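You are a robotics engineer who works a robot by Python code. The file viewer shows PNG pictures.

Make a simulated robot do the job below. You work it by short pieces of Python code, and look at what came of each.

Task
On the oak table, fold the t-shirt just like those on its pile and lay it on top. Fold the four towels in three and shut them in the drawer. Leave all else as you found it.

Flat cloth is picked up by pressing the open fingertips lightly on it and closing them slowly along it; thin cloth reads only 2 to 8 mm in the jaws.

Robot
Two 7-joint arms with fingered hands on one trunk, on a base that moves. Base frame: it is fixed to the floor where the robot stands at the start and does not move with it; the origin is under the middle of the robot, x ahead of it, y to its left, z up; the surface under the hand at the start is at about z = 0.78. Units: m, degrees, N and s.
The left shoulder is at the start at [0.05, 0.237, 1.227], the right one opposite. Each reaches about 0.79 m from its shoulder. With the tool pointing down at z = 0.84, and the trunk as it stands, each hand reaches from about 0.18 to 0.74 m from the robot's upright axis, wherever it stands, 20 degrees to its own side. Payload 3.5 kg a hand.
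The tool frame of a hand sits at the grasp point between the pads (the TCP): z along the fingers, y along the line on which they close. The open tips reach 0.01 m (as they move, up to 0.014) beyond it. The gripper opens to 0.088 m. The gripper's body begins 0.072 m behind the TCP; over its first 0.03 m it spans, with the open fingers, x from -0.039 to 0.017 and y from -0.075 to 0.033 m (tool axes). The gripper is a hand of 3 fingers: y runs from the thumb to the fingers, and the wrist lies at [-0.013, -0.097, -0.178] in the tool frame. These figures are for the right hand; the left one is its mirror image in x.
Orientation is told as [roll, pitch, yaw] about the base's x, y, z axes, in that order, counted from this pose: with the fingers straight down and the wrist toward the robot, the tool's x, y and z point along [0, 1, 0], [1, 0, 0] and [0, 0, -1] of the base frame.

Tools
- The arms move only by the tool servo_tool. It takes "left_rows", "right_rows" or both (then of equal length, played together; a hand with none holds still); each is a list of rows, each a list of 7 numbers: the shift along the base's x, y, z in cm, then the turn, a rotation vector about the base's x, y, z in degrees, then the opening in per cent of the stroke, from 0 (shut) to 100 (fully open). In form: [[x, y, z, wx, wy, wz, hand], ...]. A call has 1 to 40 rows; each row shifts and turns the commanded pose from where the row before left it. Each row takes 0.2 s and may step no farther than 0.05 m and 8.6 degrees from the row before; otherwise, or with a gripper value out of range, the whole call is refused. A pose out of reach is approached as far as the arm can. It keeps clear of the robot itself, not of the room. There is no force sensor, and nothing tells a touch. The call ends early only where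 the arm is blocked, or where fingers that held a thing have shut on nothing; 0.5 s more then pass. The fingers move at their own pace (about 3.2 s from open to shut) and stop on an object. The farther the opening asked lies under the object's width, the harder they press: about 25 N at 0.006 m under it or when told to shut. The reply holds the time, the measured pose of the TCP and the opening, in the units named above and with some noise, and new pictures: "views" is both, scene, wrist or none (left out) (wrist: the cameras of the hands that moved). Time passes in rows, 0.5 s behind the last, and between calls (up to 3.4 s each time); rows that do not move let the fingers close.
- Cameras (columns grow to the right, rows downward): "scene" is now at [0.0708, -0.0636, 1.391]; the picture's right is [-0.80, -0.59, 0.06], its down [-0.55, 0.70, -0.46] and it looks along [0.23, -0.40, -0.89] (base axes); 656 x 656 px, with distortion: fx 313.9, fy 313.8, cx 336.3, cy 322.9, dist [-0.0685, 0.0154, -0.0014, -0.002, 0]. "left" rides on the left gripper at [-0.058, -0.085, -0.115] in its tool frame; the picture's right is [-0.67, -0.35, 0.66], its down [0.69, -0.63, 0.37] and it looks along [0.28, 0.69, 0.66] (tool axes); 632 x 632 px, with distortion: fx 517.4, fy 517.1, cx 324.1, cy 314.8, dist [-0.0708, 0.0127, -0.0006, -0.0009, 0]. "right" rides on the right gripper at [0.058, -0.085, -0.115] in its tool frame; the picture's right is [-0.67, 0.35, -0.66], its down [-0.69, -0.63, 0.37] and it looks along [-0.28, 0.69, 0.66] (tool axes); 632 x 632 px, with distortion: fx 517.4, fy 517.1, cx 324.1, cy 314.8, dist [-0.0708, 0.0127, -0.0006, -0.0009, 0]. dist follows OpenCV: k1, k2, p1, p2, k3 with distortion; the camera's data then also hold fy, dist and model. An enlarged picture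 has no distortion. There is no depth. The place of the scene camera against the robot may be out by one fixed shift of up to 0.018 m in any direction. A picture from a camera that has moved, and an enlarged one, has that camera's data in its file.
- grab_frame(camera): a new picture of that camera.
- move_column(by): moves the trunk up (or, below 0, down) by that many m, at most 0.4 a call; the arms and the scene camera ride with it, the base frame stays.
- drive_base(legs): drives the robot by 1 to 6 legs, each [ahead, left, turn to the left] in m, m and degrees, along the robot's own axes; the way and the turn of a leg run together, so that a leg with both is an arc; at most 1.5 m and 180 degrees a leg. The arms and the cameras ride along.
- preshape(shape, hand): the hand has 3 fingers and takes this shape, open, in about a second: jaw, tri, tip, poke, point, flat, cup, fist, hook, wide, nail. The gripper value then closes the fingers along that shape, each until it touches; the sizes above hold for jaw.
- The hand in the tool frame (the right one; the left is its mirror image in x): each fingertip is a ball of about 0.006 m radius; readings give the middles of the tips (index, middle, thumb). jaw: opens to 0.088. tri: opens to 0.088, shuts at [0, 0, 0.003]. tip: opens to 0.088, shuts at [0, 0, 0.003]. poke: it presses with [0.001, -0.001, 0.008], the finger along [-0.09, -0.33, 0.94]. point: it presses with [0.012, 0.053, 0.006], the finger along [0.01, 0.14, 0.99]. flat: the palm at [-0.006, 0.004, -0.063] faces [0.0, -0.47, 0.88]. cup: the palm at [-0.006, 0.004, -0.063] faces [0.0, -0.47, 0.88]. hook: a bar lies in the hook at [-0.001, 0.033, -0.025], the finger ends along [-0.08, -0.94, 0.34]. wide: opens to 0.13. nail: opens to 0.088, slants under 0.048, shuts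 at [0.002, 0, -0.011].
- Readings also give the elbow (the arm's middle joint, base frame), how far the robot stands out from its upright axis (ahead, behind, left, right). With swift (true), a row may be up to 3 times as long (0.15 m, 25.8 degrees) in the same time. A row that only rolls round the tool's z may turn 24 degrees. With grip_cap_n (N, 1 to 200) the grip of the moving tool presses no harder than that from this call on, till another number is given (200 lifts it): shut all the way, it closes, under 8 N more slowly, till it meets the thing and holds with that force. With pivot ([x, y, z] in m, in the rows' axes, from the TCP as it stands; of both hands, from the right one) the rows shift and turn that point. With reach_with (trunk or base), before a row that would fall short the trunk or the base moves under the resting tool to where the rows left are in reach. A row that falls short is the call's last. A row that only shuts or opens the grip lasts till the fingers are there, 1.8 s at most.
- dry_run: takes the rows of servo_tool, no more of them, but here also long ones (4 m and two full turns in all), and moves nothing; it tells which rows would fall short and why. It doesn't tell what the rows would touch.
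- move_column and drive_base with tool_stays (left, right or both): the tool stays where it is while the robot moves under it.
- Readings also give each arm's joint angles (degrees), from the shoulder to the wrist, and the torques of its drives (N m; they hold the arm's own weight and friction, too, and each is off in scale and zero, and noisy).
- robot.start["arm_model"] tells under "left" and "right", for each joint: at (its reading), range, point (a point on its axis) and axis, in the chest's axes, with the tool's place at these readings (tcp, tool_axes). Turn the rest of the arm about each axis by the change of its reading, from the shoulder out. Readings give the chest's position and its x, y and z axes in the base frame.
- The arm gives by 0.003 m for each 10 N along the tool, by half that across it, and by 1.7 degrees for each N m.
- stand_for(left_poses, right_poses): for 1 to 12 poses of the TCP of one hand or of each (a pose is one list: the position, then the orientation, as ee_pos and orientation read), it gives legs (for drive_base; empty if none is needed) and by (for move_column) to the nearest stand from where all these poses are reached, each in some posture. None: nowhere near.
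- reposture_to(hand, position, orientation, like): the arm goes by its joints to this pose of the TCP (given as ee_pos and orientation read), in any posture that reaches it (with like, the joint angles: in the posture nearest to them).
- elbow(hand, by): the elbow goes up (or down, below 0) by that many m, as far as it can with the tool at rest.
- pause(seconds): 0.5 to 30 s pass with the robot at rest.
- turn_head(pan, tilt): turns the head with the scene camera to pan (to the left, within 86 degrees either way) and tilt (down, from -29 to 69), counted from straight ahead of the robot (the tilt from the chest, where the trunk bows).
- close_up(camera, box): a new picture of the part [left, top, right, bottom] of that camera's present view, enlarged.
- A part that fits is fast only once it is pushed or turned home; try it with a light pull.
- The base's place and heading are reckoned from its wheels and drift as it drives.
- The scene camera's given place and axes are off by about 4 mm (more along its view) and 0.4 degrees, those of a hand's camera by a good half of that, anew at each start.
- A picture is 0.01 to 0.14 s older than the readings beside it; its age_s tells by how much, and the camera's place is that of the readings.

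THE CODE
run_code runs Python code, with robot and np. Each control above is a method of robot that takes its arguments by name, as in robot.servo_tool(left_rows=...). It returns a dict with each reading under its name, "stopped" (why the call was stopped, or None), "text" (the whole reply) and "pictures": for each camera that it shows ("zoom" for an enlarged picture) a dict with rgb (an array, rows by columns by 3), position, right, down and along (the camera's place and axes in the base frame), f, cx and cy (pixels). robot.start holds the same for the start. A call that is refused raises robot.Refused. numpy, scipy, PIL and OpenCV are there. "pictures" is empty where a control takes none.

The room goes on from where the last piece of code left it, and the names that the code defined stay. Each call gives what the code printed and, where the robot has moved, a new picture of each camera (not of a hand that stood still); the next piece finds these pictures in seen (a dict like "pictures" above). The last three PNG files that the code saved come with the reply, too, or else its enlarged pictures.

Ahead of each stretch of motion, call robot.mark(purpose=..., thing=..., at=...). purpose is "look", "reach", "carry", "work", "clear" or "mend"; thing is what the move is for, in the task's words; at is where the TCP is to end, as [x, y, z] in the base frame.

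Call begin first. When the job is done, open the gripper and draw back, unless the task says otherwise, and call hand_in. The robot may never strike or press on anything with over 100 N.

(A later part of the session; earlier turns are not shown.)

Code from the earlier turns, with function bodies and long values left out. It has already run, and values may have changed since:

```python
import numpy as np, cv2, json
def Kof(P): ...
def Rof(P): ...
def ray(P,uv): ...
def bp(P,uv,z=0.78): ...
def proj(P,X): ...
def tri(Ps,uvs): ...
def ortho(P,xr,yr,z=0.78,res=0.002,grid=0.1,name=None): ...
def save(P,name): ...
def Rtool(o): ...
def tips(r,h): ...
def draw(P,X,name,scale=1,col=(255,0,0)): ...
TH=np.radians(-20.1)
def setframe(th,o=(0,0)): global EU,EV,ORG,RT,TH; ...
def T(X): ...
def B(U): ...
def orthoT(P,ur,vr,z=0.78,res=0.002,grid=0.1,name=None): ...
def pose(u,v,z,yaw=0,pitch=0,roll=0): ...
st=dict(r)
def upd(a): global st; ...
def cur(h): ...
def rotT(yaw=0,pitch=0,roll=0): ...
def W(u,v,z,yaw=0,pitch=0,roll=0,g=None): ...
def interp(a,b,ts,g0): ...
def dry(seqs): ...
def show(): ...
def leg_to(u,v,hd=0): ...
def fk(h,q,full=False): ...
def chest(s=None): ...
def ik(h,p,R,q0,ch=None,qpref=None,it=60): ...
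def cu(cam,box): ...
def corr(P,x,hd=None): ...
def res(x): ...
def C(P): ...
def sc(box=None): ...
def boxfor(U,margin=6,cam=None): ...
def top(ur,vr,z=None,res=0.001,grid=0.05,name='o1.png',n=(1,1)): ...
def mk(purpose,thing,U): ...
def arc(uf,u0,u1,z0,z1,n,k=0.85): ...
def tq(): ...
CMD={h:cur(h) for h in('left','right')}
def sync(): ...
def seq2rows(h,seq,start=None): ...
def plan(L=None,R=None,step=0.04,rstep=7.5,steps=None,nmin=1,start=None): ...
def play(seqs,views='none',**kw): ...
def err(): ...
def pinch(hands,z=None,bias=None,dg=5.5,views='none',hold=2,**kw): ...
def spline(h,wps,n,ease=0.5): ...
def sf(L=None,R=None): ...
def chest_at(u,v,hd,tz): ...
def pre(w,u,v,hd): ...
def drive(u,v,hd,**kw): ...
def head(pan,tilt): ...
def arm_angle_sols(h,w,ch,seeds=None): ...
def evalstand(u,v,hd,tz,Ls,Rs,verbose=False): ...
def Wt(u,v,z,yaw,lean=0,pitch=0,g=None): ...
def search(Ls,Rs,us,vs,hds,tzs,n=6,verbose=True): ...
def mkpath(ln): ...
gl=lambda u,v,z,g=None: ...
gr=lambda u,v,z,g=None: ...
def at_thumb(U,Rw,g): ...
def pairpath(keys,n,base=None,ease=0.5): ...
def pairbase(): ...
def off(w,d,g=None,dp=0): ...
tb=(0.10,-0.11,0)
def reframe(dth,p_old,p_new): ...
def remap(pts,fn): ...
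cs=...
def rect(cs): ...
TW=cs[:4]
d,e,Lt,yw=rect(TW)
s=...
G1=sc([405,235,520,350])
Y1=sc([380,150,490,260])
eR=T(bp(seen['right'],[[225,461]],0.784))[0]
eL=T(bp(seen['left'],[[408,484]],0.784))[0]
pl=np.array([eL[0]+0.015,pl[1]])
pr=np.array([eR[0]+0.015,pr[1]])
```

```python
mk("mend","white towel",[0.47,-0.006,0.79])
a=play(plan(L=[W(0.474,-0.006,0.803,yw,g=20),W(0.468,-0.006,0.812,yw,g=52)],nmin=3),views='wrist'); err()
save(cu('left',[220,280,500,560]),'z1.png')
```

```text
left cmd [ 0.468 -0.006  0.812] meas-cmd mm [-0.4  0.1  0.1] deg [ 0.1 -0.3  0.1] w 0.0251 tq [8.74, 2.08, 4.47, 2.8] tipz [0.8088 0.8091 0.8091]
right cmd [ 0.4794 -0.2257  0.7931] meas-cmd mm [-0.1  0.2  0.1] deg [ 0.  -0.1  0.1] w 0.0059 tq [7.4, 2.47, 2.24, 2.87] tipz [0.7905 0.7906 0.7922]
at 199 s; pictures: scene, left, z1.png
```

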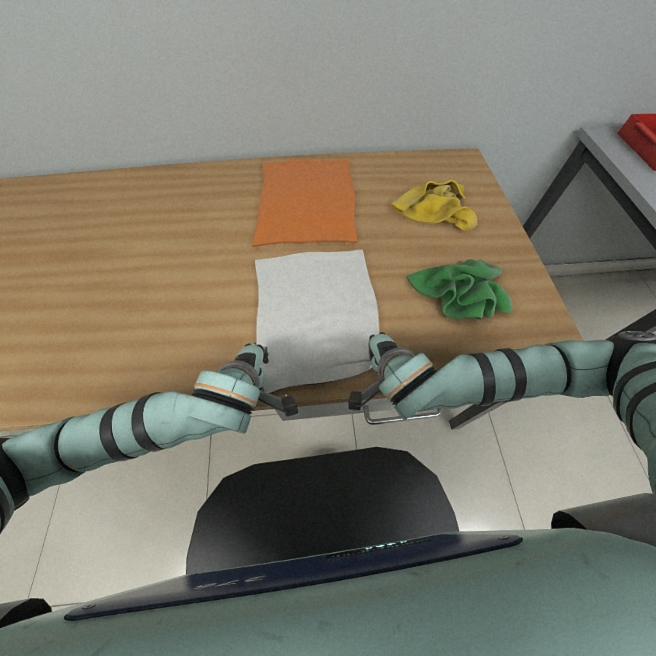

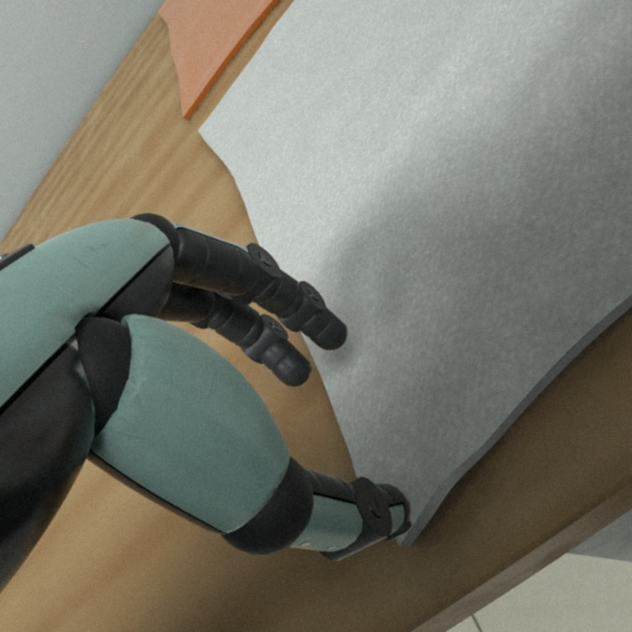

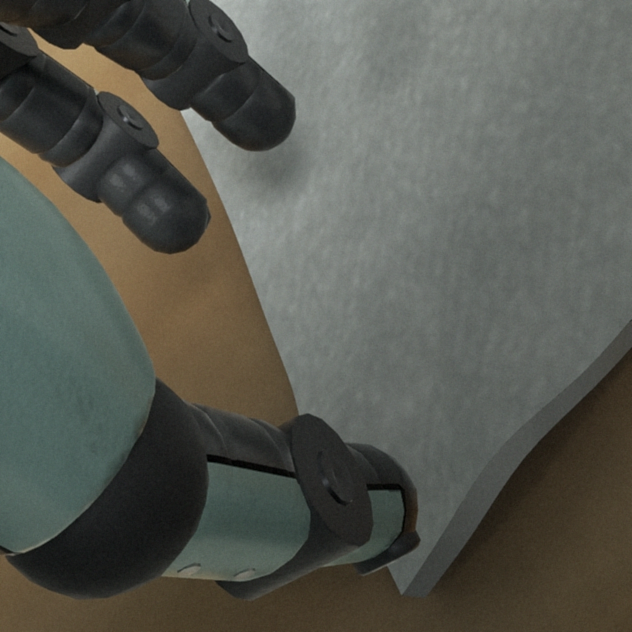

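```python
c=T(bp(seen['left'],[[403,545],[460,465]],0.785)); print(c)
pl=np.array([c[0,0]+0.028,c[0,1]-0.023])
play(plan(L=[W(*pl,0.79,yw,-2,g=50)],step=0.009)); err()
pinch(['left'],bias={'left':0.8},z=0.7895,grip_cap_n=12); err(); print(st['left_fingertips'])
if min(st['left_width'],st['right_width'])>0.0015:
    mk("work","white towel",[0.63,-0.005,0.81])
    pl=T(CMD['left'][0])[:2]; pr=T(CMD['right'][0])[:2]
    play(plan(L=[W(pl[0]+0.008,pl[1],0.825,yw)],R=[W(pr[0]+0.01,pr[1],0.825,yw)],step=0.012)); err()
```

```text
[[ 0.4366  0.0104  0.785 ]
 [ 0.4453 -0.0182  0.785 ]]
left cmd [ 0.4646 -0.0126  0.79  ] meas-cmd mm [-0.8  0.7  1.4] deg [ 0.  -0.4  0.2] w 0.0451 tq [7.85, 2.42, 3.55, 2.75] tipz [0.7893 0.789  0.7873]
right cmd [ 0.4794 -0.2257  0.7931] meas-cmd mm [-0.2  0.2  0.1] deg [ 0.  -0.1  0.1] w 0.0059 tq [6.7, 2.03, 2.35, 3.02] tipz [0.7903 0.7906 0.7918]
left cmd [ 0.4822 -0.0124  0.7895] meas-cmd mm [-1.9  0.1  1.4] deg [-0.1 -0.2  0.1] w 0.0117 tq [8.45, 2.62, 3.95, 1.6] tipz [0.7894 0.7889 0.7901]
right cmd [ 0.4794 -0.2257  0.7931] meas-cmd mm [-0.6  0.3  0.2] deg [ 0.  -0.1  0.1] w 0.0059 tq [7.15, 2.18, 2.16, 2.82] tipz [0.7904 0.7907 0.7919]
[[-0.0039, 0.0087, 0.0018], [0.0089, 0.0088, 0.0023], [-0.0007, -0.0057, 0.0006]]
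left cmd [ 0.4902 -0.0124  0.825 ] meas-cmd mm [-0.6  0.2  0.2] deg [ 0.1 -0.3  0.1] w 0.0112 tq [9.51, 2.47, 4.92, 2.81] tipz [0.8234 0.823  0.8246]
right cmd [ 0.4894 -0.2257  0.825 ] meas-cmd mm [-0.4  0.6 -0.9] deg [-0.1 -0.1 -0. ] w 0.0004 tq [8.84, 1.99, 3.25, 3.33] tipz [0.8199 0.8227 0.8223]
at 209 s; pictures: scene, right, left
```

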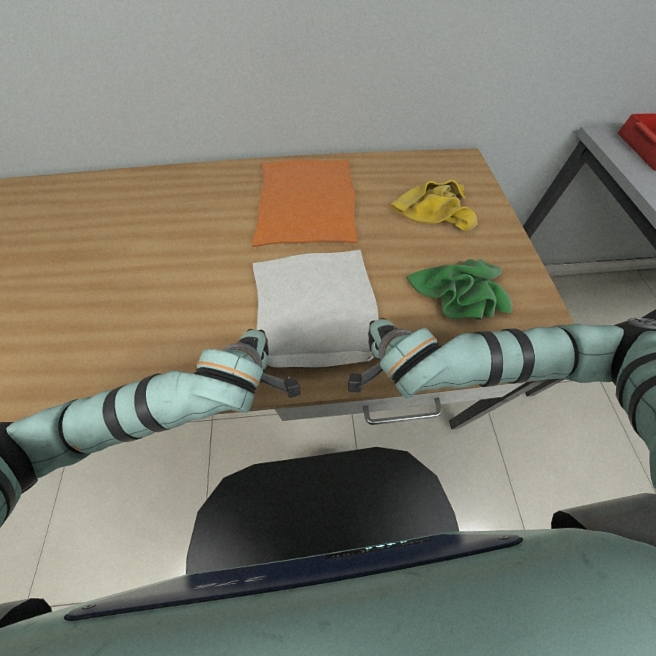

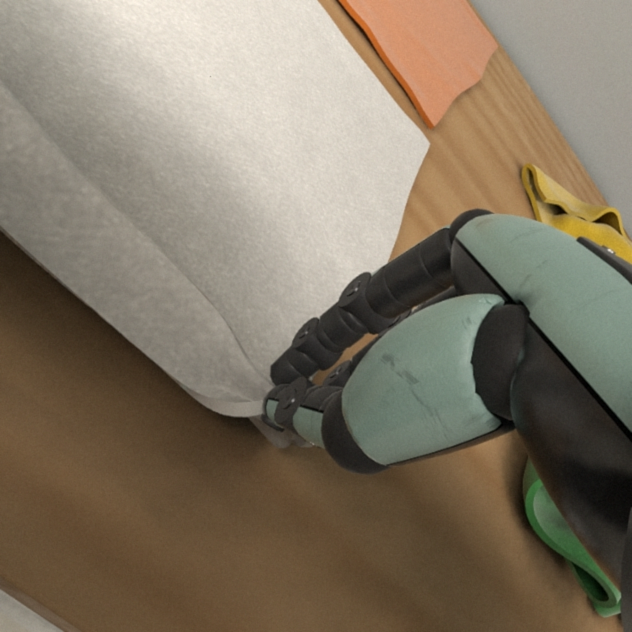

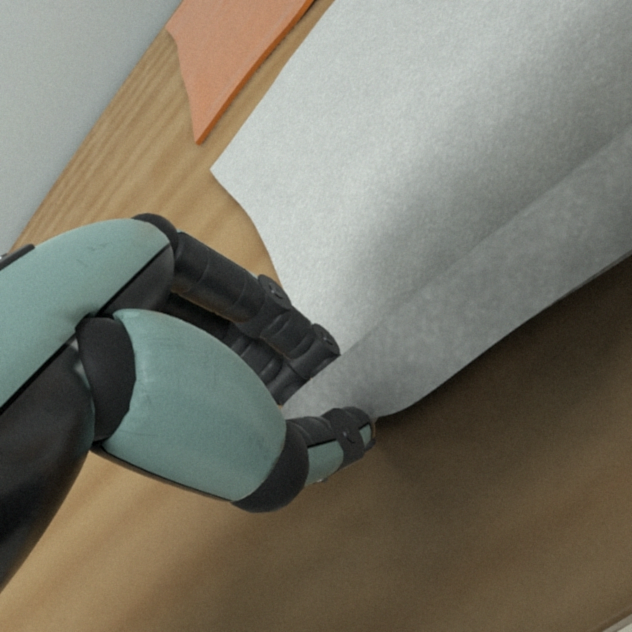

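```python
def SC(): 
    Q=dict(seen['scene']); Q['hd']=st['robot x, y, heading'][2]; return C(Q)
far=np.r_[T(bp(seen['left'],[[211,170]],0.784)),T(bp(seen['right'],[[430,144]],0.784))]; print(far)
uf=far[:,0].mean(); u0=uf-0.344; fold=u0+0.108; print(u0,fold)
sL,sR=0.045,0.036   # how far in from the edge each hand holds
endL=2*(fold-0.003)-(far[0,0]-0.344+sL); endR=2*(fold-0.003)-(far[1,0]-0.344+sR); print(endL,endR)
vL=far[0,1]-0.025; vR=far[1,1]+0.02
def foldpath(h,end,v,zpk,pit,yaw,zend=0.812):
    u,v0,z=T(CMD[h][0])
    return spline(h,[[u+0.25*(end-u),v0+0.25*(v-v0),zpk-0.008,yaw,pit*0.1],[u+0.52*(end-u),v0+0.5*(v-v0),zpk,yaw,pit*0.4],[u+0.8*(end-u),v,zpk-0.018,yaw,pit*0.75],[end,v,zend,yaw,pit]],12)
s={'left':foldpath('left',endL,vL,0.855,25,yw),'right':foldpath('right',endR,vR,0.858,25,yw)}
if dry(s):
    play(s,grip_cap_n=12); err(); top((0.4,0.85),(-0.35,0.12),z=0.787,res=0.0007,grid=0.02)
```

```text
[[ 0.7667  0.0242  0.784 ]
 [ 0.7819 -0.2388  0.784 ]]
0.4302740937479236 0.5382740937479236
0.6028509943184204 0.5966971931774268
dry(12): every row is in reach
left cmd [ 0.6029 -0.0008  0.812 ] meas-cmd mm [-1.3  0.3  0.1] deg [-0.1 -0.2 -0.1] w 0.011 tq [14.43, 3.88, 6.09, 1.86] tipz [0.8068 0.807  0.8142]
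right cmd [ 0.5967 -0.2188  0.812 ] meas-cmd mm [-0.2  0.7 -1.7] deg [ 0.1 -0.2  0. ] w 0.0 tq [13.55, 2.38, 4.46, 2.16] tipz [0.8048 0.8081 0.8101]
at 212 s; pictures: scene, right, left, o1.png
```

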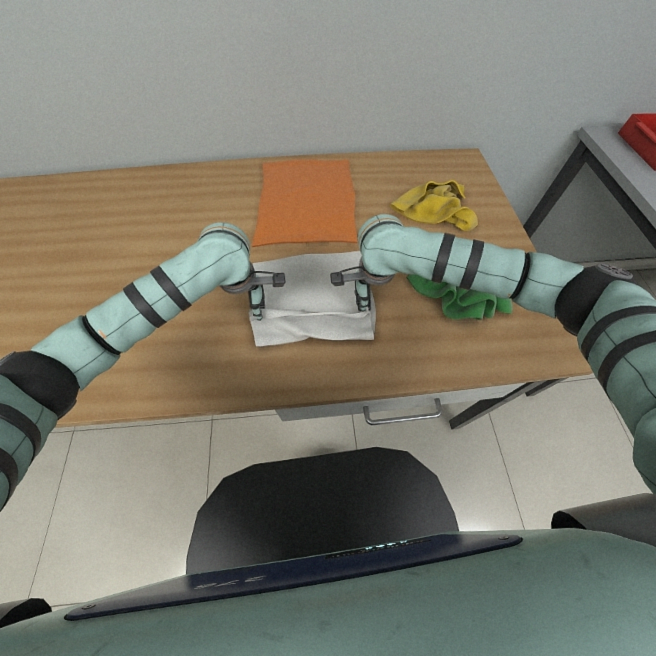

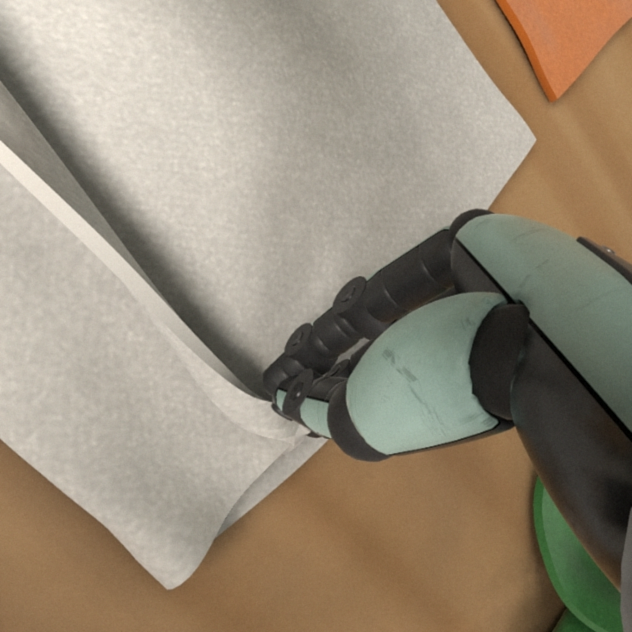

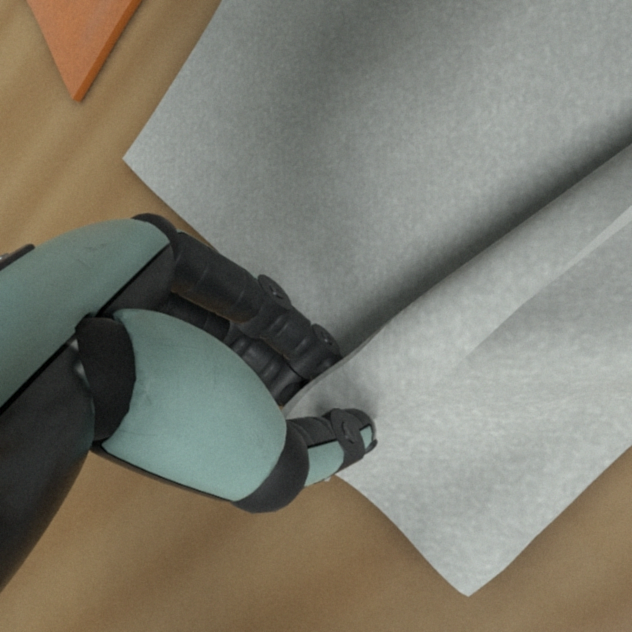

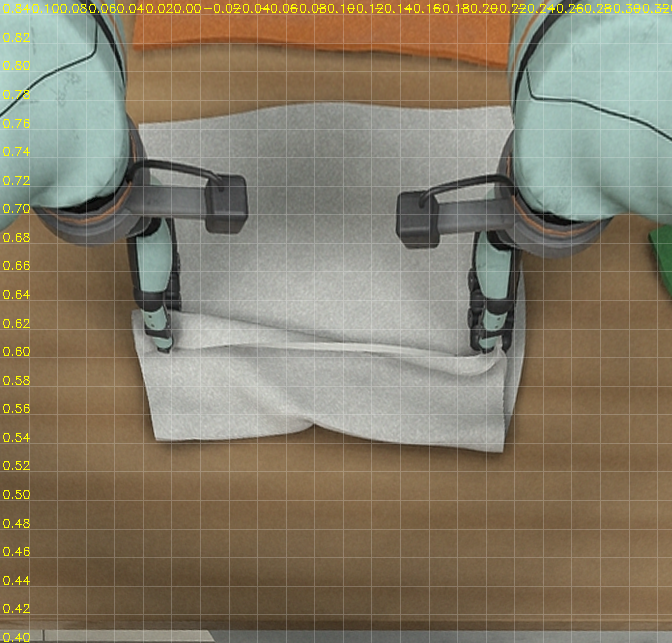

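```python
s1=plan(L=[W(0.586,0.002,0.804,yw,25)],R=[W(0.603,-0.222,0.804,yw,25)],step=0.007)
Lw=[W(0.604,0.002,0.810,yw,22,g=40),W(0.64,0.002,0.815,yw,8,g=48),W(0.70,0.02,0.865,yw,0,g=50)]
Rw=[W(0.621,-0.222,0.810,yw,22,g=40),W(0.655,-0.222,0.815,yw,8,g=48),W(0.71,-0.24,0.865,yw,0,g=50)]
if dry(plan(L=Lw,R=Rw,steps=[0.003,0.012,0.03],start=s1)):
    play(s1); mk("clear","white towel",[0.70,0.02,0.865]); play(plan(L=Lw,R=Rw,steps=[0.003,0.012,0.03])); show()
    top((0.45,0.85),(-0.35,0.12),z=0.787,res=0.0007,grid=0.05)
```

```text
dry(17): every row is in reach
left T [0.6999 0.0203 0.8656] rpy [0.2 0.1 0.5] w 0.0427 elbow [0.406 0.243 1.04 ] q [53.5, 32.5, -50.6, 87.6, 51.8, -86.3, 81.5]
right T [ 0.7104 -0.2399  0.8638] rpy [0.  0.  0.7] w 0.0429 elbow [ 0.431 -0.477  1.077] q [57.9, 42.4, -60.3, 89.7, 55.6, -78.8, 86.4]
base [ 0.1316 -0.1048] 2.0 chest [ 0.1288 -0.1071  1.195 ] bow 5.4 travel [-0.271, 0.183] out [0.63, 0.26, 0.42, 0.45] clock 216.4
at 216 s; pictures: scene, right, left, o1.png
```

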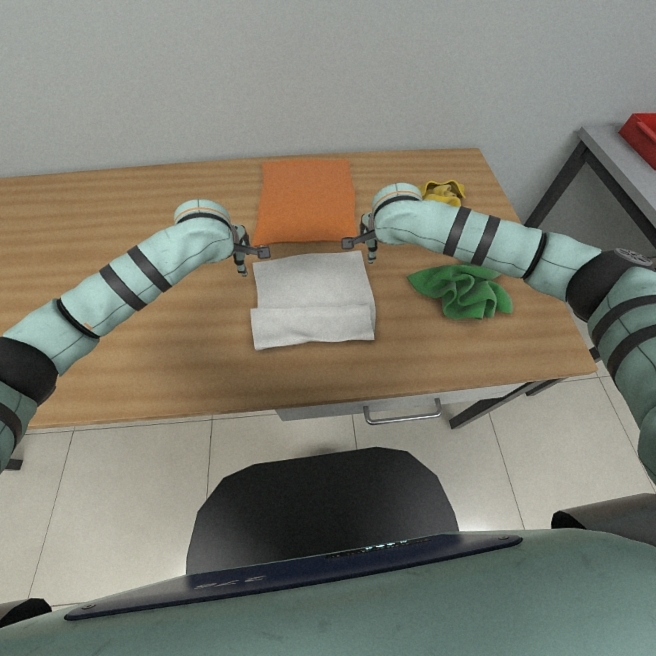

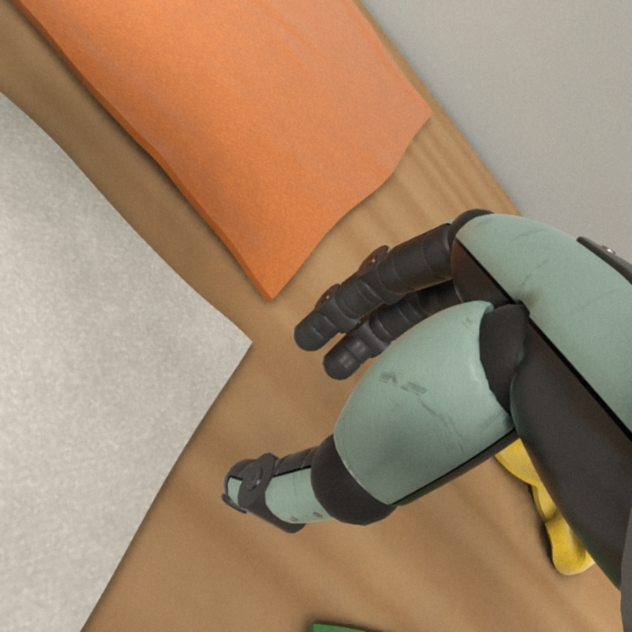

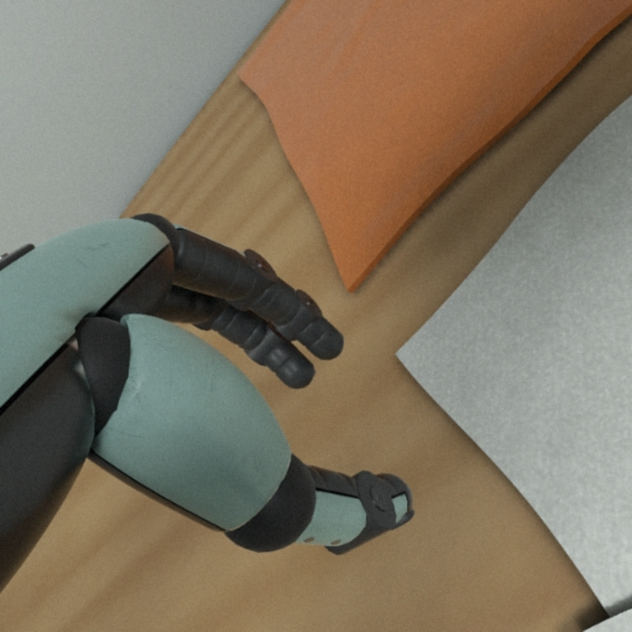

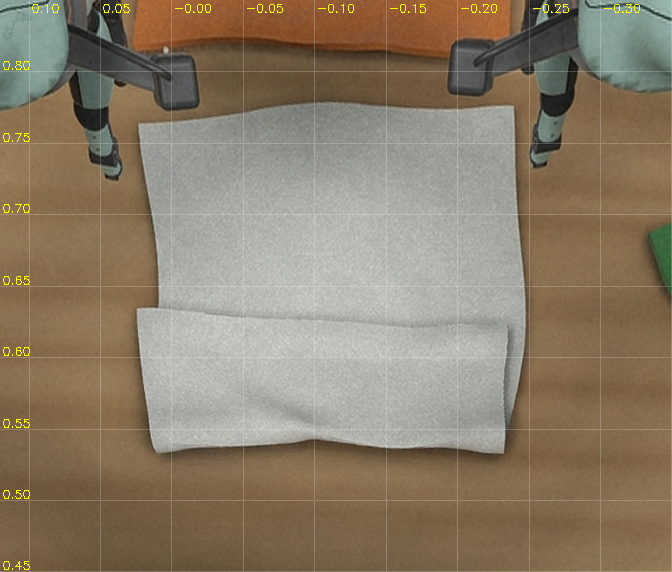

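```python
cl=T(bp(seen['left'],[[396,353]],0.784))[0]; cr=T(bp(seen['right'],[[252,343]],0.784))[0]; print(cl,cr)
def grab_edge(pL,pR,yaw,side,g=50,thing="towel",zh=0.815,cap=12):
    """pinch an edge: side=+1 near edge (thumb outside), -1 far edge (fingers outside). pL,pR: points on the edge"""
    d=np.array([np.cos(np.radians(yaw)),np.sin(np.radians(yaw))]); half=0.044*g/100+0.006
    P={h:np.array(p[:2])+d*side*(half-0.004) for h,p in(('left',pL),('right',pR)) if p is not None}
    w={h:[W(*p,zh,yaw,-2*side,g=g),W(*p,0.79,yaw,-2*side,g=g)] for h,p in P.items()}
    s=plan(L=w.get('left'),R=w.get('right'),steps=[0.035,0.009])
    if not dry(s): return False
    mk("reach",thing,[*list(P.values())[0],0.79]); play(s,grip_cap_n=cap)
    pinch(list(P),bias={h:0.95*side for h in P},z=0.7895); print('widths',[st[h+'_width'] for h in P])
    return min(st[h+'_width'] for h in P)>0.003
yw2=np.degrees(np.arctan2(cr[0]-cl[0],cl[1]-cr[1])); print(yw2)
if grab_edge(cl+[0.002,-0.023,0],cr+[0,0.023,0],yw2,-1,thing="white towel"):
    mk("work","white towel",[0.588,-0.012,0.81])
    s={}
    for h,v in(('left',-0.010),('right',-0.220)):
        u,v0,z=T(CMD[h][0]); end=0.590
        s[h]=spline(h,[[u-0.008,v0,0.822,yw2],[u+0.3*(end-u),v0+0.3*(v-v0),0.852,yw2,-3],[u+0.57*(end-u),v0+0.6*(v-v0),0.858,1,-10],[u+0.83*(end-u),v,0.843,0,-18],[end,v,0.818,0,-25]],15)
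    if dry(s):
        play(s); err(); top((0.45,0.85),(-0.35,0.12),z=0.79,res=0.0007,grid=0.05)
```

```text
[0.7655 0.0238 0.784 ] [ 0.7798 -0.2383  0.784 ]
3.110005236792894
dry(6): every row is in reach
widths [0.0108, 0.0125]
dry(15): every row is in reach
left cmd [ 0.59  -0.01   0.818] meas-cmd mm [-1.8  0.5  0.3] deg [-0.1  0.1 -0. ] w 0.0099 tq [9.73, 2.69, 5.02, 3.21] tipz [0.8195 0.8194 0.8164]
right cmd [ 0.59  -0.22   0.818] meas-cmd mm [-0.7  0.6 -1.8] deg [-0.1 -0.2  0.2] w 0.0099 tq [9.97, 2.17, 3.62, 3.56] tipz [0.8175 0.8186 0.815 ]
at 224 s; pictures: scene, right, left, o1.png
```

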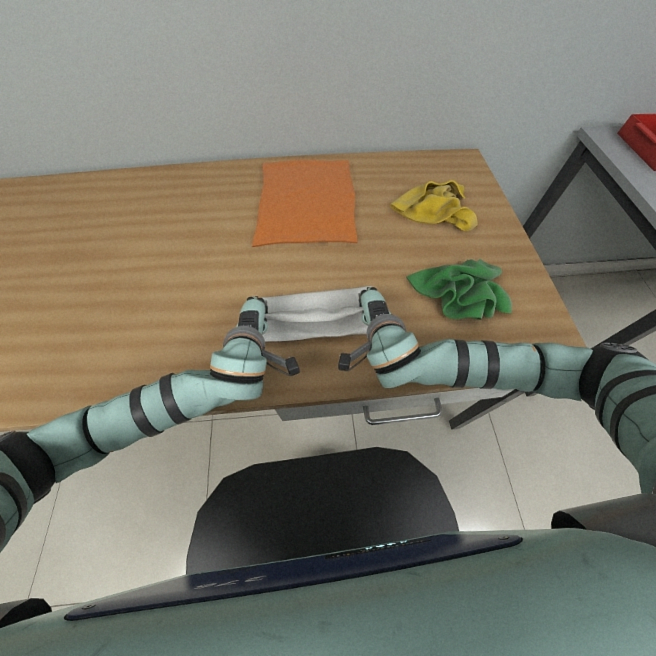

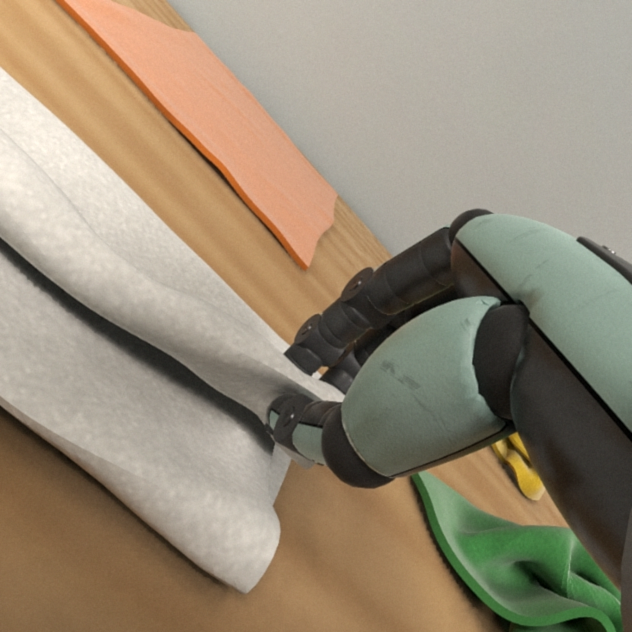

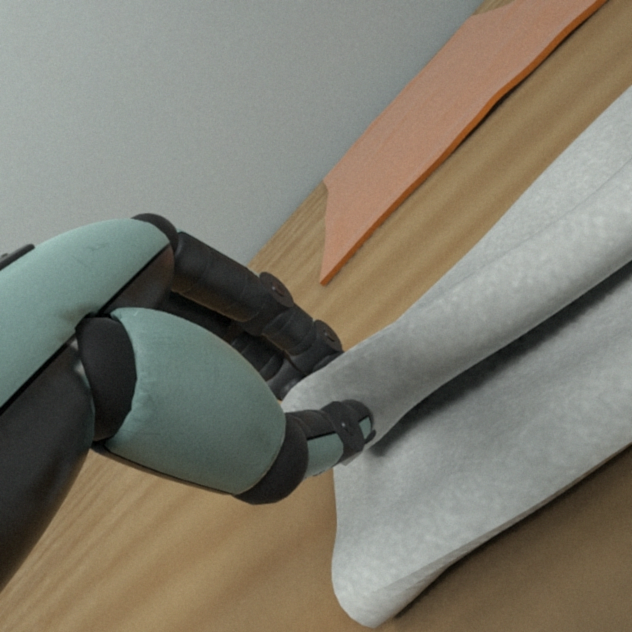

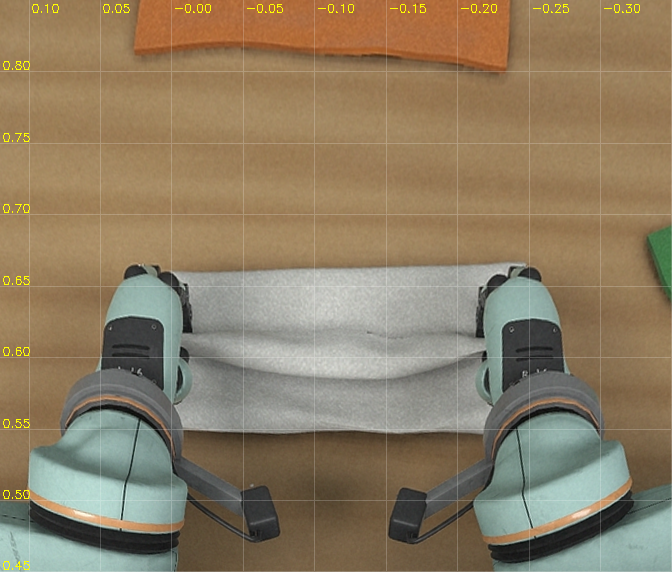

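```python
def release(side,vs,end,yaw=0,z=0.812,thing="towel",away=None):
    """lay the held edge down at u=end and let go, brushing it on in direction side"""
    w={}
    for h in vs:
        v=vs[h]; e=end[h] if isinstance(end,dict) else end
        w[h]=[W(e,v,z,yaw,25*side),W(e+0.018*side,v,z+0.006,yaw,22*side,g=40),W(e+0.054*side,v,z+0.011,yaw,8*side,g=48)]+([away[h]] if away else [])
    s1=plan(L=w['left'][:1],R=w['right'][:1],step=0.007)
    steps=[0.003,0.012,0.035]
    if dry(plan(L=w['left'][1:],R=w['right'][1:],steps=steps,start=s1)):
        play(s1); mk("clear",thing,T(w['left'][-1][0])); play(plan(L=w['left'][1:],R=w['right'][1:],steps=steps)); return True
release(-1,{'left':-0.010,'right':-0.220},0.592,thing="white towel",away={'left':W(0.56,0.06,0.89,0,0,g=50),'right':W(0.56,-0.29,0.89,0,0,g=50)}); show()
top((0.45,0.85),(-0.35,0.12),z=0.793,res=0.0007,grid=0.05); save(sc([240,250,390,400]),'z1.png')
```

```text
dry(15): every row is in reach
left T [0.5584 0.0604 0.8909] rpy [ 0.  -0.2 -0.3] w 0.0436 elbow [0.318 0.317 1.007] q [34.0, 44.0, -42.4, 125.1, 55.4, -107.1, 94.4]
right T [ 0.5595 -0.2887  0.889 ] rpy [-0.1 -0.4 -0.1] w 0.0431 elbow [ 0.345 -0.565  1.065] q [38.4, 58.3, -51.1, 128.9, 55.5, -98.3, 103.4]
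base [ 0.1316 -0.1048] 2.0 chest [ 0.1272 -0.1071  1.1957] bow 5.3 travel [-0.271, 0.183] out [0.49, 0.26, 0.49, 0.53] clock 228.2
at 228 s; pictures: scene, right, left, o1.png, z1.png
```

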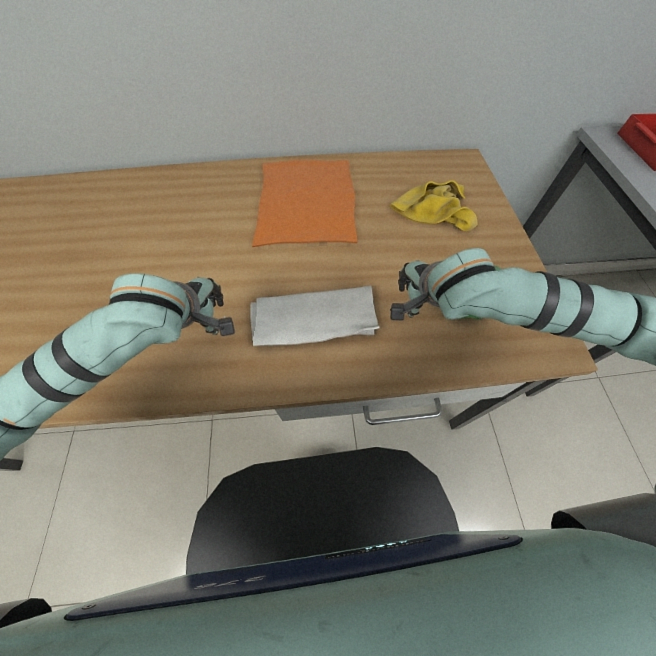

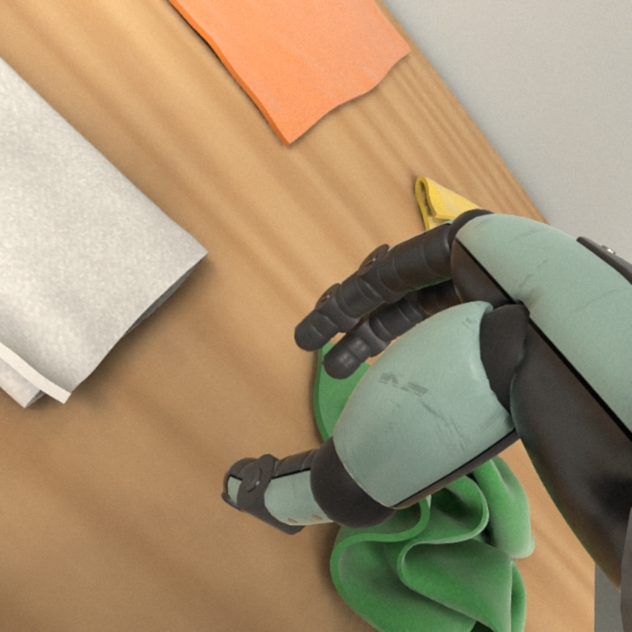

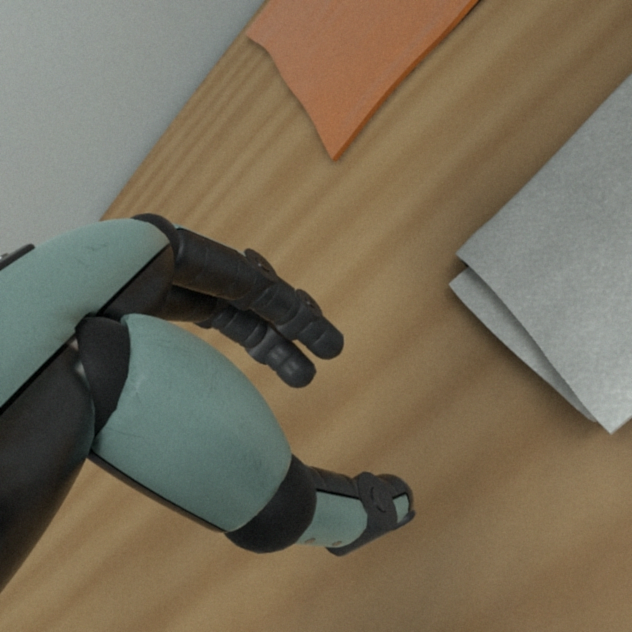

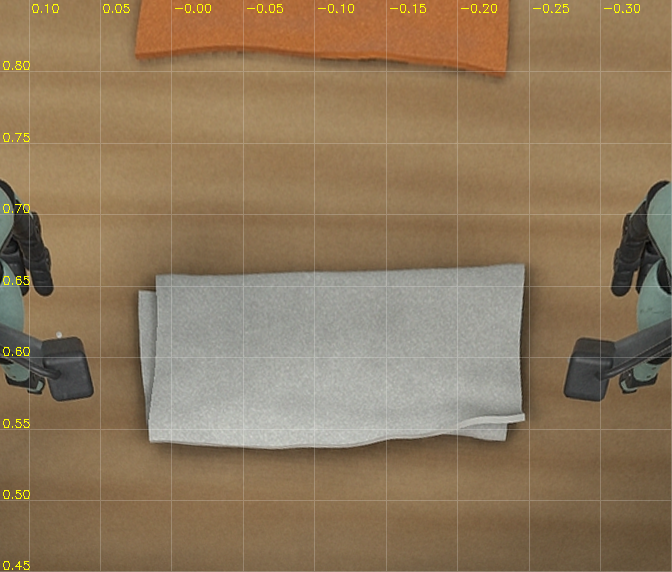

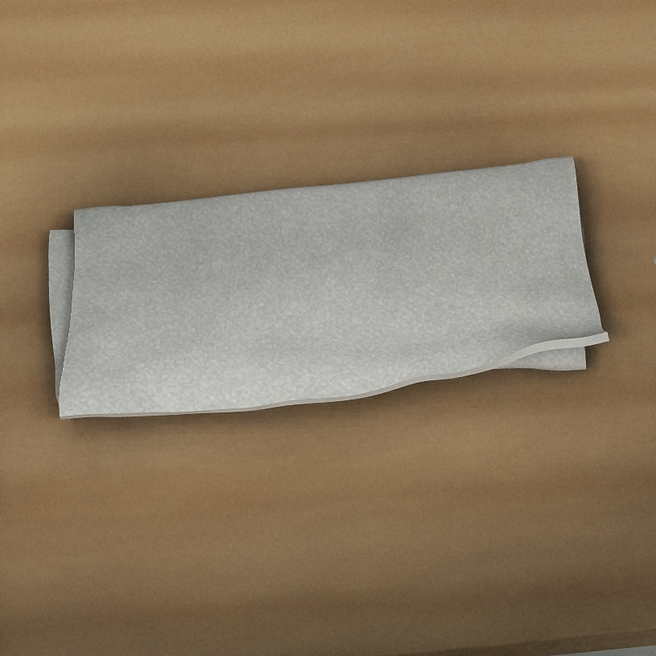

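```python
mk("reach","orange towel",[0.84,0.003,0.79])
tb=(0.195,-0.105,0)
s=plan(L=[pre(W(0.79,0.02,0.875,-2,g=50),*tb)],R=[pre(W(0.78,-0.23,0.875,-2,g=50),*tb)],step=0.04)
if dry(s):
    play(s); drive(*tb); show()
    wl=robot.grab_frame(camera='left')['pictures']['left']; wr=robot.grab_frame(camera='right')['pictures']['right']
```

```text
dry(5): every row is in reach
left T [0.7886 0.02   0.8749] rpy [ 0.  -0.2 -2.3] w 0.0436 elbow [0.476 0.231 1.034] q [51.8, 31.3, -43.4, 84.1, 51.3, -85.0, 72.5]
right T [ 0.7804 -0.2299  0.873 ] rpy [-0.1 -0.1 -2.2] w 0.0431 elbow [ 0.487 -0.453  1.057] q [56.7, 34.3, -53.3, 85.5, 53.7, -85.5, 84.9]
base [ 0.1915 -0.1063] -0.1 chest [ 0.1928 -0.1071  1.1957] bow 5.4 travel [-0.271, 0.183] out [0.66, 0.26, 0.42, 0.42] clock 232.0
at 232 s; pictures: scene, right, left
```

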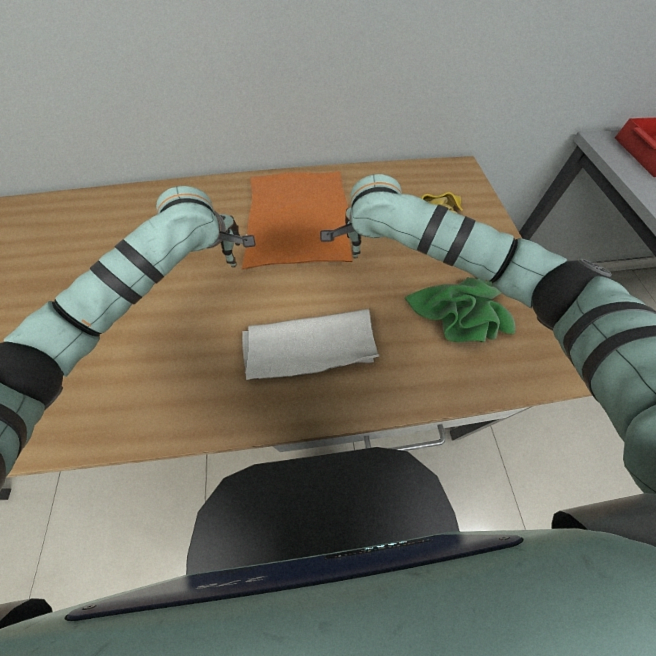

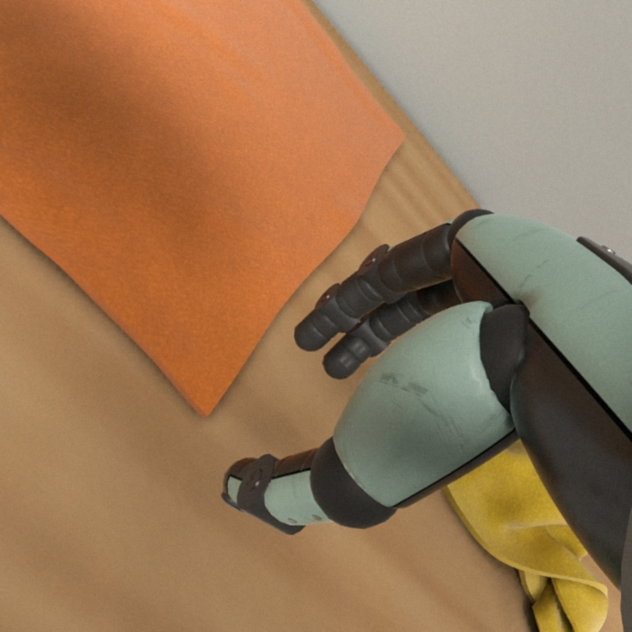

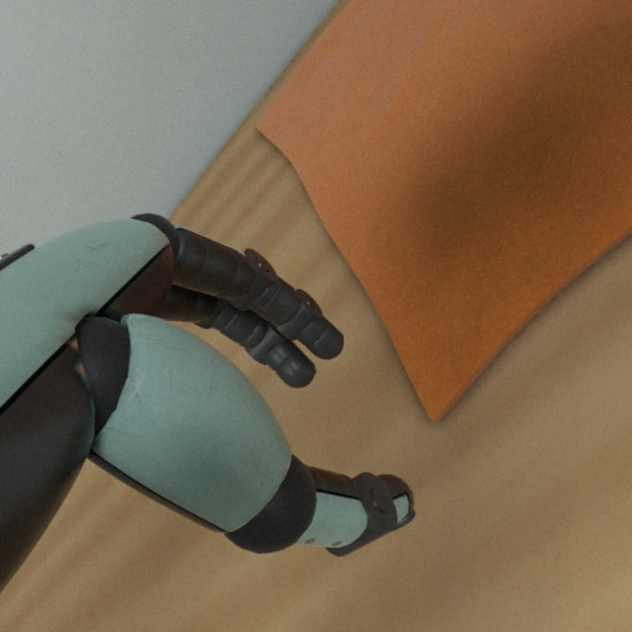

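```python
cl=T(bp(seen['left'],[[435,417]],0.785))[0]; cr=T(bp(seen['right'],[[205,413]],0.785))[0]; print(cl,cr)
yw2=np.degrees(np.arctan2(cr[0]-cl[0],cl[1]-cr[1])); print(yw2)
if grab_edge(cl+[0.0,-0.023,0],cr+[0.002,0.023,0],yw2,1,thing="orange towel"):
    mk("carry","orange towel",[0.55,0.33,0.85])
    pb=pairbase(); c=pb[3]
    s=pairpath([[c[0]+0.008,c[1],0.86,0,0],[c[0]+0.008,c[1],0.96,0,-5],[c[0]-0.005,c[1],1.05,-yw2/2,-10],[c[0]-0.02,c[1],1.125,-yw2,-12]],13,pb)
    if dry(s):
        play(s); drive(0.15,0.22,0); show()
```

```text
[0.8194 0.0255 0.785 ] [ 0.809  -0.2325  0.785 ]
-2.31879216470374
dry(6): every row is in reach
widths [0.0132, 0.0099]
dry(13): every row is in reach
left T [0.7975 0.3225 1.1253] rpy [  0.2 -14.1  -0.4] w 0.0075 elbow [0.492 0.529 1.143] q [74.1, 32.7, -34.4, 85.6, 62.4, -104.2, 78.3]
right T [0.7958 0.1102 1.1264] rpy [ -0.1 -14.1  -0.2] w 0.0081 elbow [ 0.489 -0.112  1.17 ] q [78.7, 37.0, -43.4, 85.4, 66.4, -99.5, 82.5]
base [0.1479 0.2138] -0.7 chest [0.1489 0.2163 1.1953] bow 5.4 travel [-0.271, 0.183] out [0.69, 0.26, 0.39, 0.4] clock 242.9
at 243 s; pictures: scene, right, left
```

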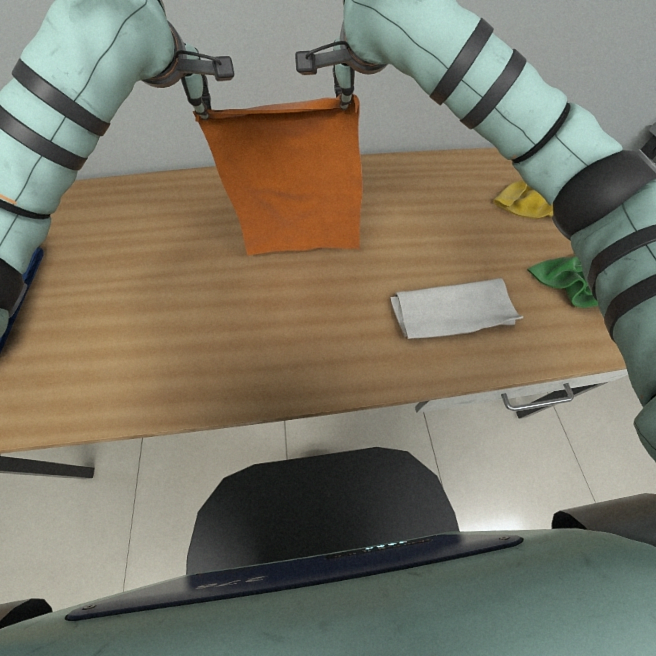

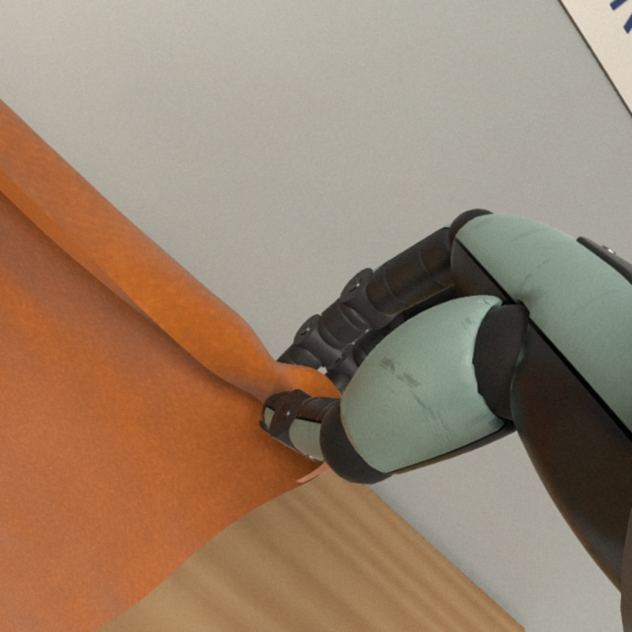

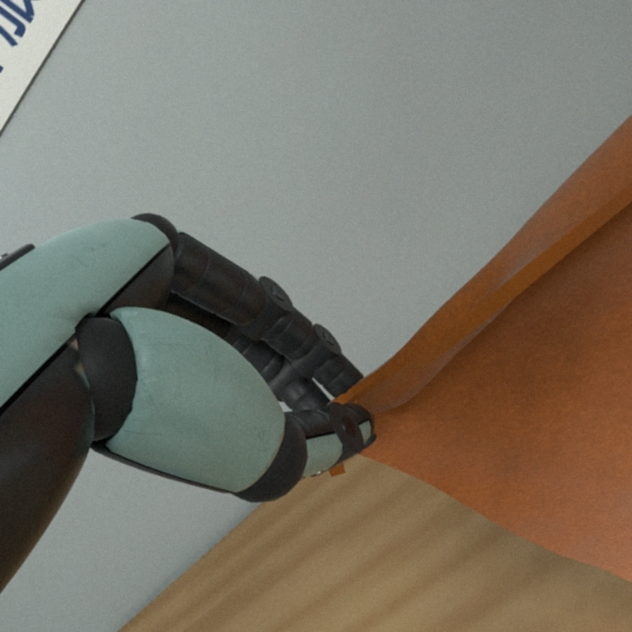

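```python
def laydown(vc,u_far=0.78,turn=0,pitch=14,n=18):
    pb=pairbase(); c=pb[3]
    return pairpath([[u_far-0.005,vc,1.095,turn,2],[u_far-0.06,vc,1.05,turn,5],[u_far-0.135,vc,0.985,turn,8],[u_far-0.21,vc,0.915,turn,11],[u_far-0.272,vc,0.85,turn,pitch]],n,pb,ease=0.4)
s=laydown(0.216,0.785)
if dry(s):
    play(s); show(); top((0.42,0.9),(0.0,0.45),z=0.785,res=0.0007,grid=0.05)
```

```text
dry(18): every row is in reach
left T [0.5135 0.322  0.8494] rpy [ 0.4  0.  -0.5] w 0.0059 elbow [0.336 0.604 0.972] q [29.7, 37.4, -55.2, 130.3, 45.7, -117.3, 109.5]
right T [0.5113 0.1099 0.8503] rpy [ 0.  -0.1 -0.3] w 0.0081 elbow [ 0.367 -0.185  1.005] q [38.9, 41.8, -64.5, 130.6, 49.2, -115.7, 119.6]
base [0.1479 0.2137] -0.7 chest [0.147  0.216  1.1951] bow 5.3 travel [-0.271, 0.183] out [0.41, 0.26, 0.46, 0.46] clock 249.5
at 250 s; pictures: scene, right, left, o1.png
```

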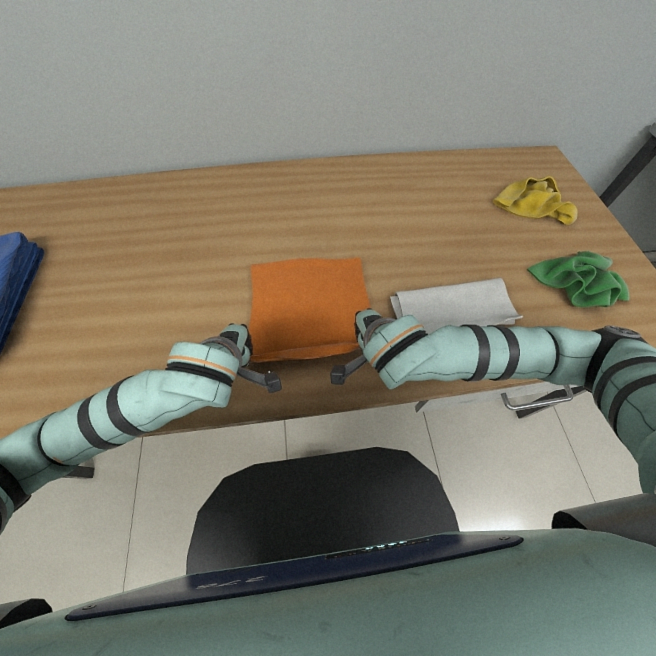

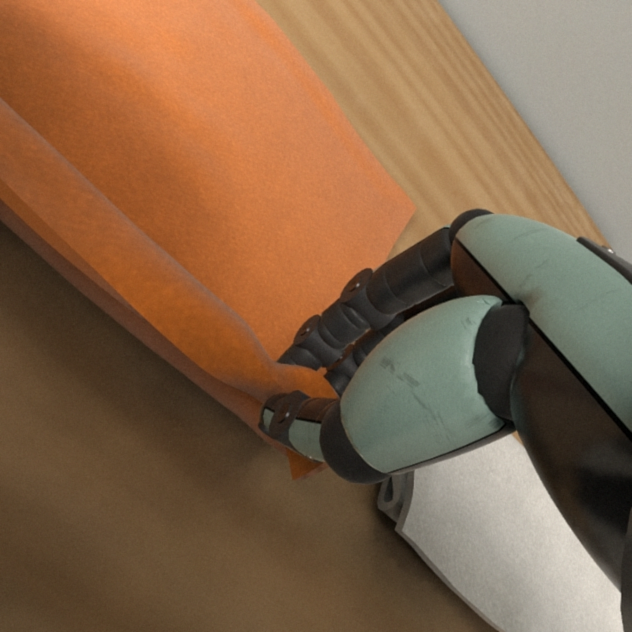

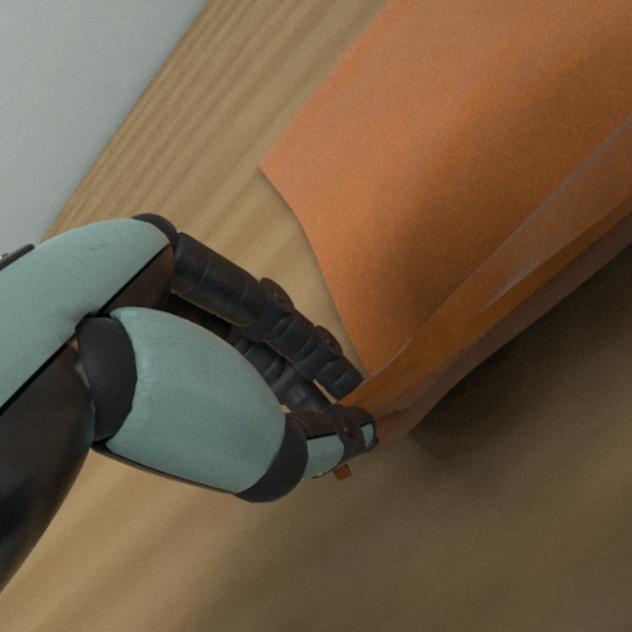

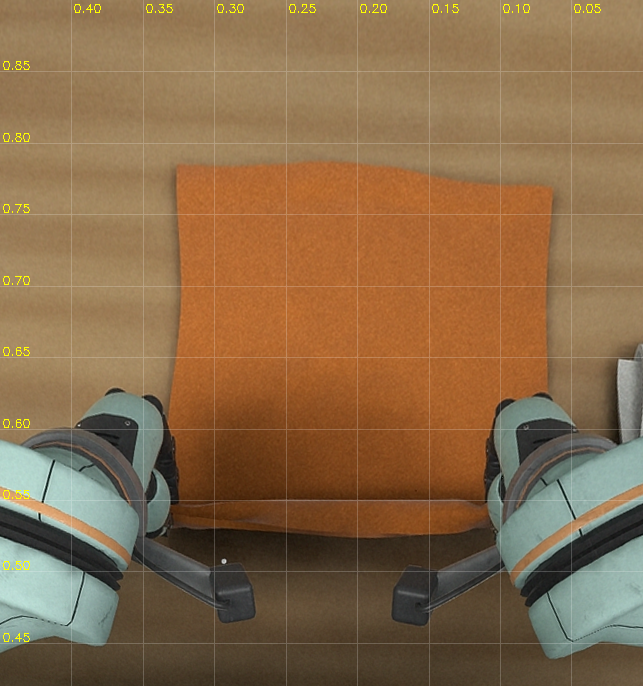

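```python
mk("work","orange towel",[0.61,0.31,0.81])
s={}
for h,end,v in(('left',0.607,0.311),('right',0.590,0.099)):
    u,v0,z=T(CMD[h][0])
    s[h]=spline(h,[[u+0.4*(end-u),v0+0.4*(v-v0),0.856,-1,8],[u+0.75*(end-u),v,0.84,-2,18],[end,v,0.812,-3,25]],9)
if dry(s):
    play(s); err(); top((0.42,0.9),(0.0,0.45),z=0.787,res=0.0007,grid=0.05)
```

```text
dry(9): every row is in reach
left cmd [0.607 0.311 0.812] meas-cmd mm [-0.7 -0.9  0.4] deg [ 0.3 -0.   0.1] w 0.0051 tq [13.15, 3.62, 5.65, 2.41] tipz [0.8062 0.8067 0.8143]
right cmd [0.59  0.099 0.812] meas-cmd mm [-0.6 -0.1 -0.4] deg [ 0.2 -0.2  0.1] w 0.0079 tq [12.6, 2.61, 4.35, 2.84] tipz [0.8047 0.807  0.8141]
at 252 s; pictures: scene, right, left, o1.png
```

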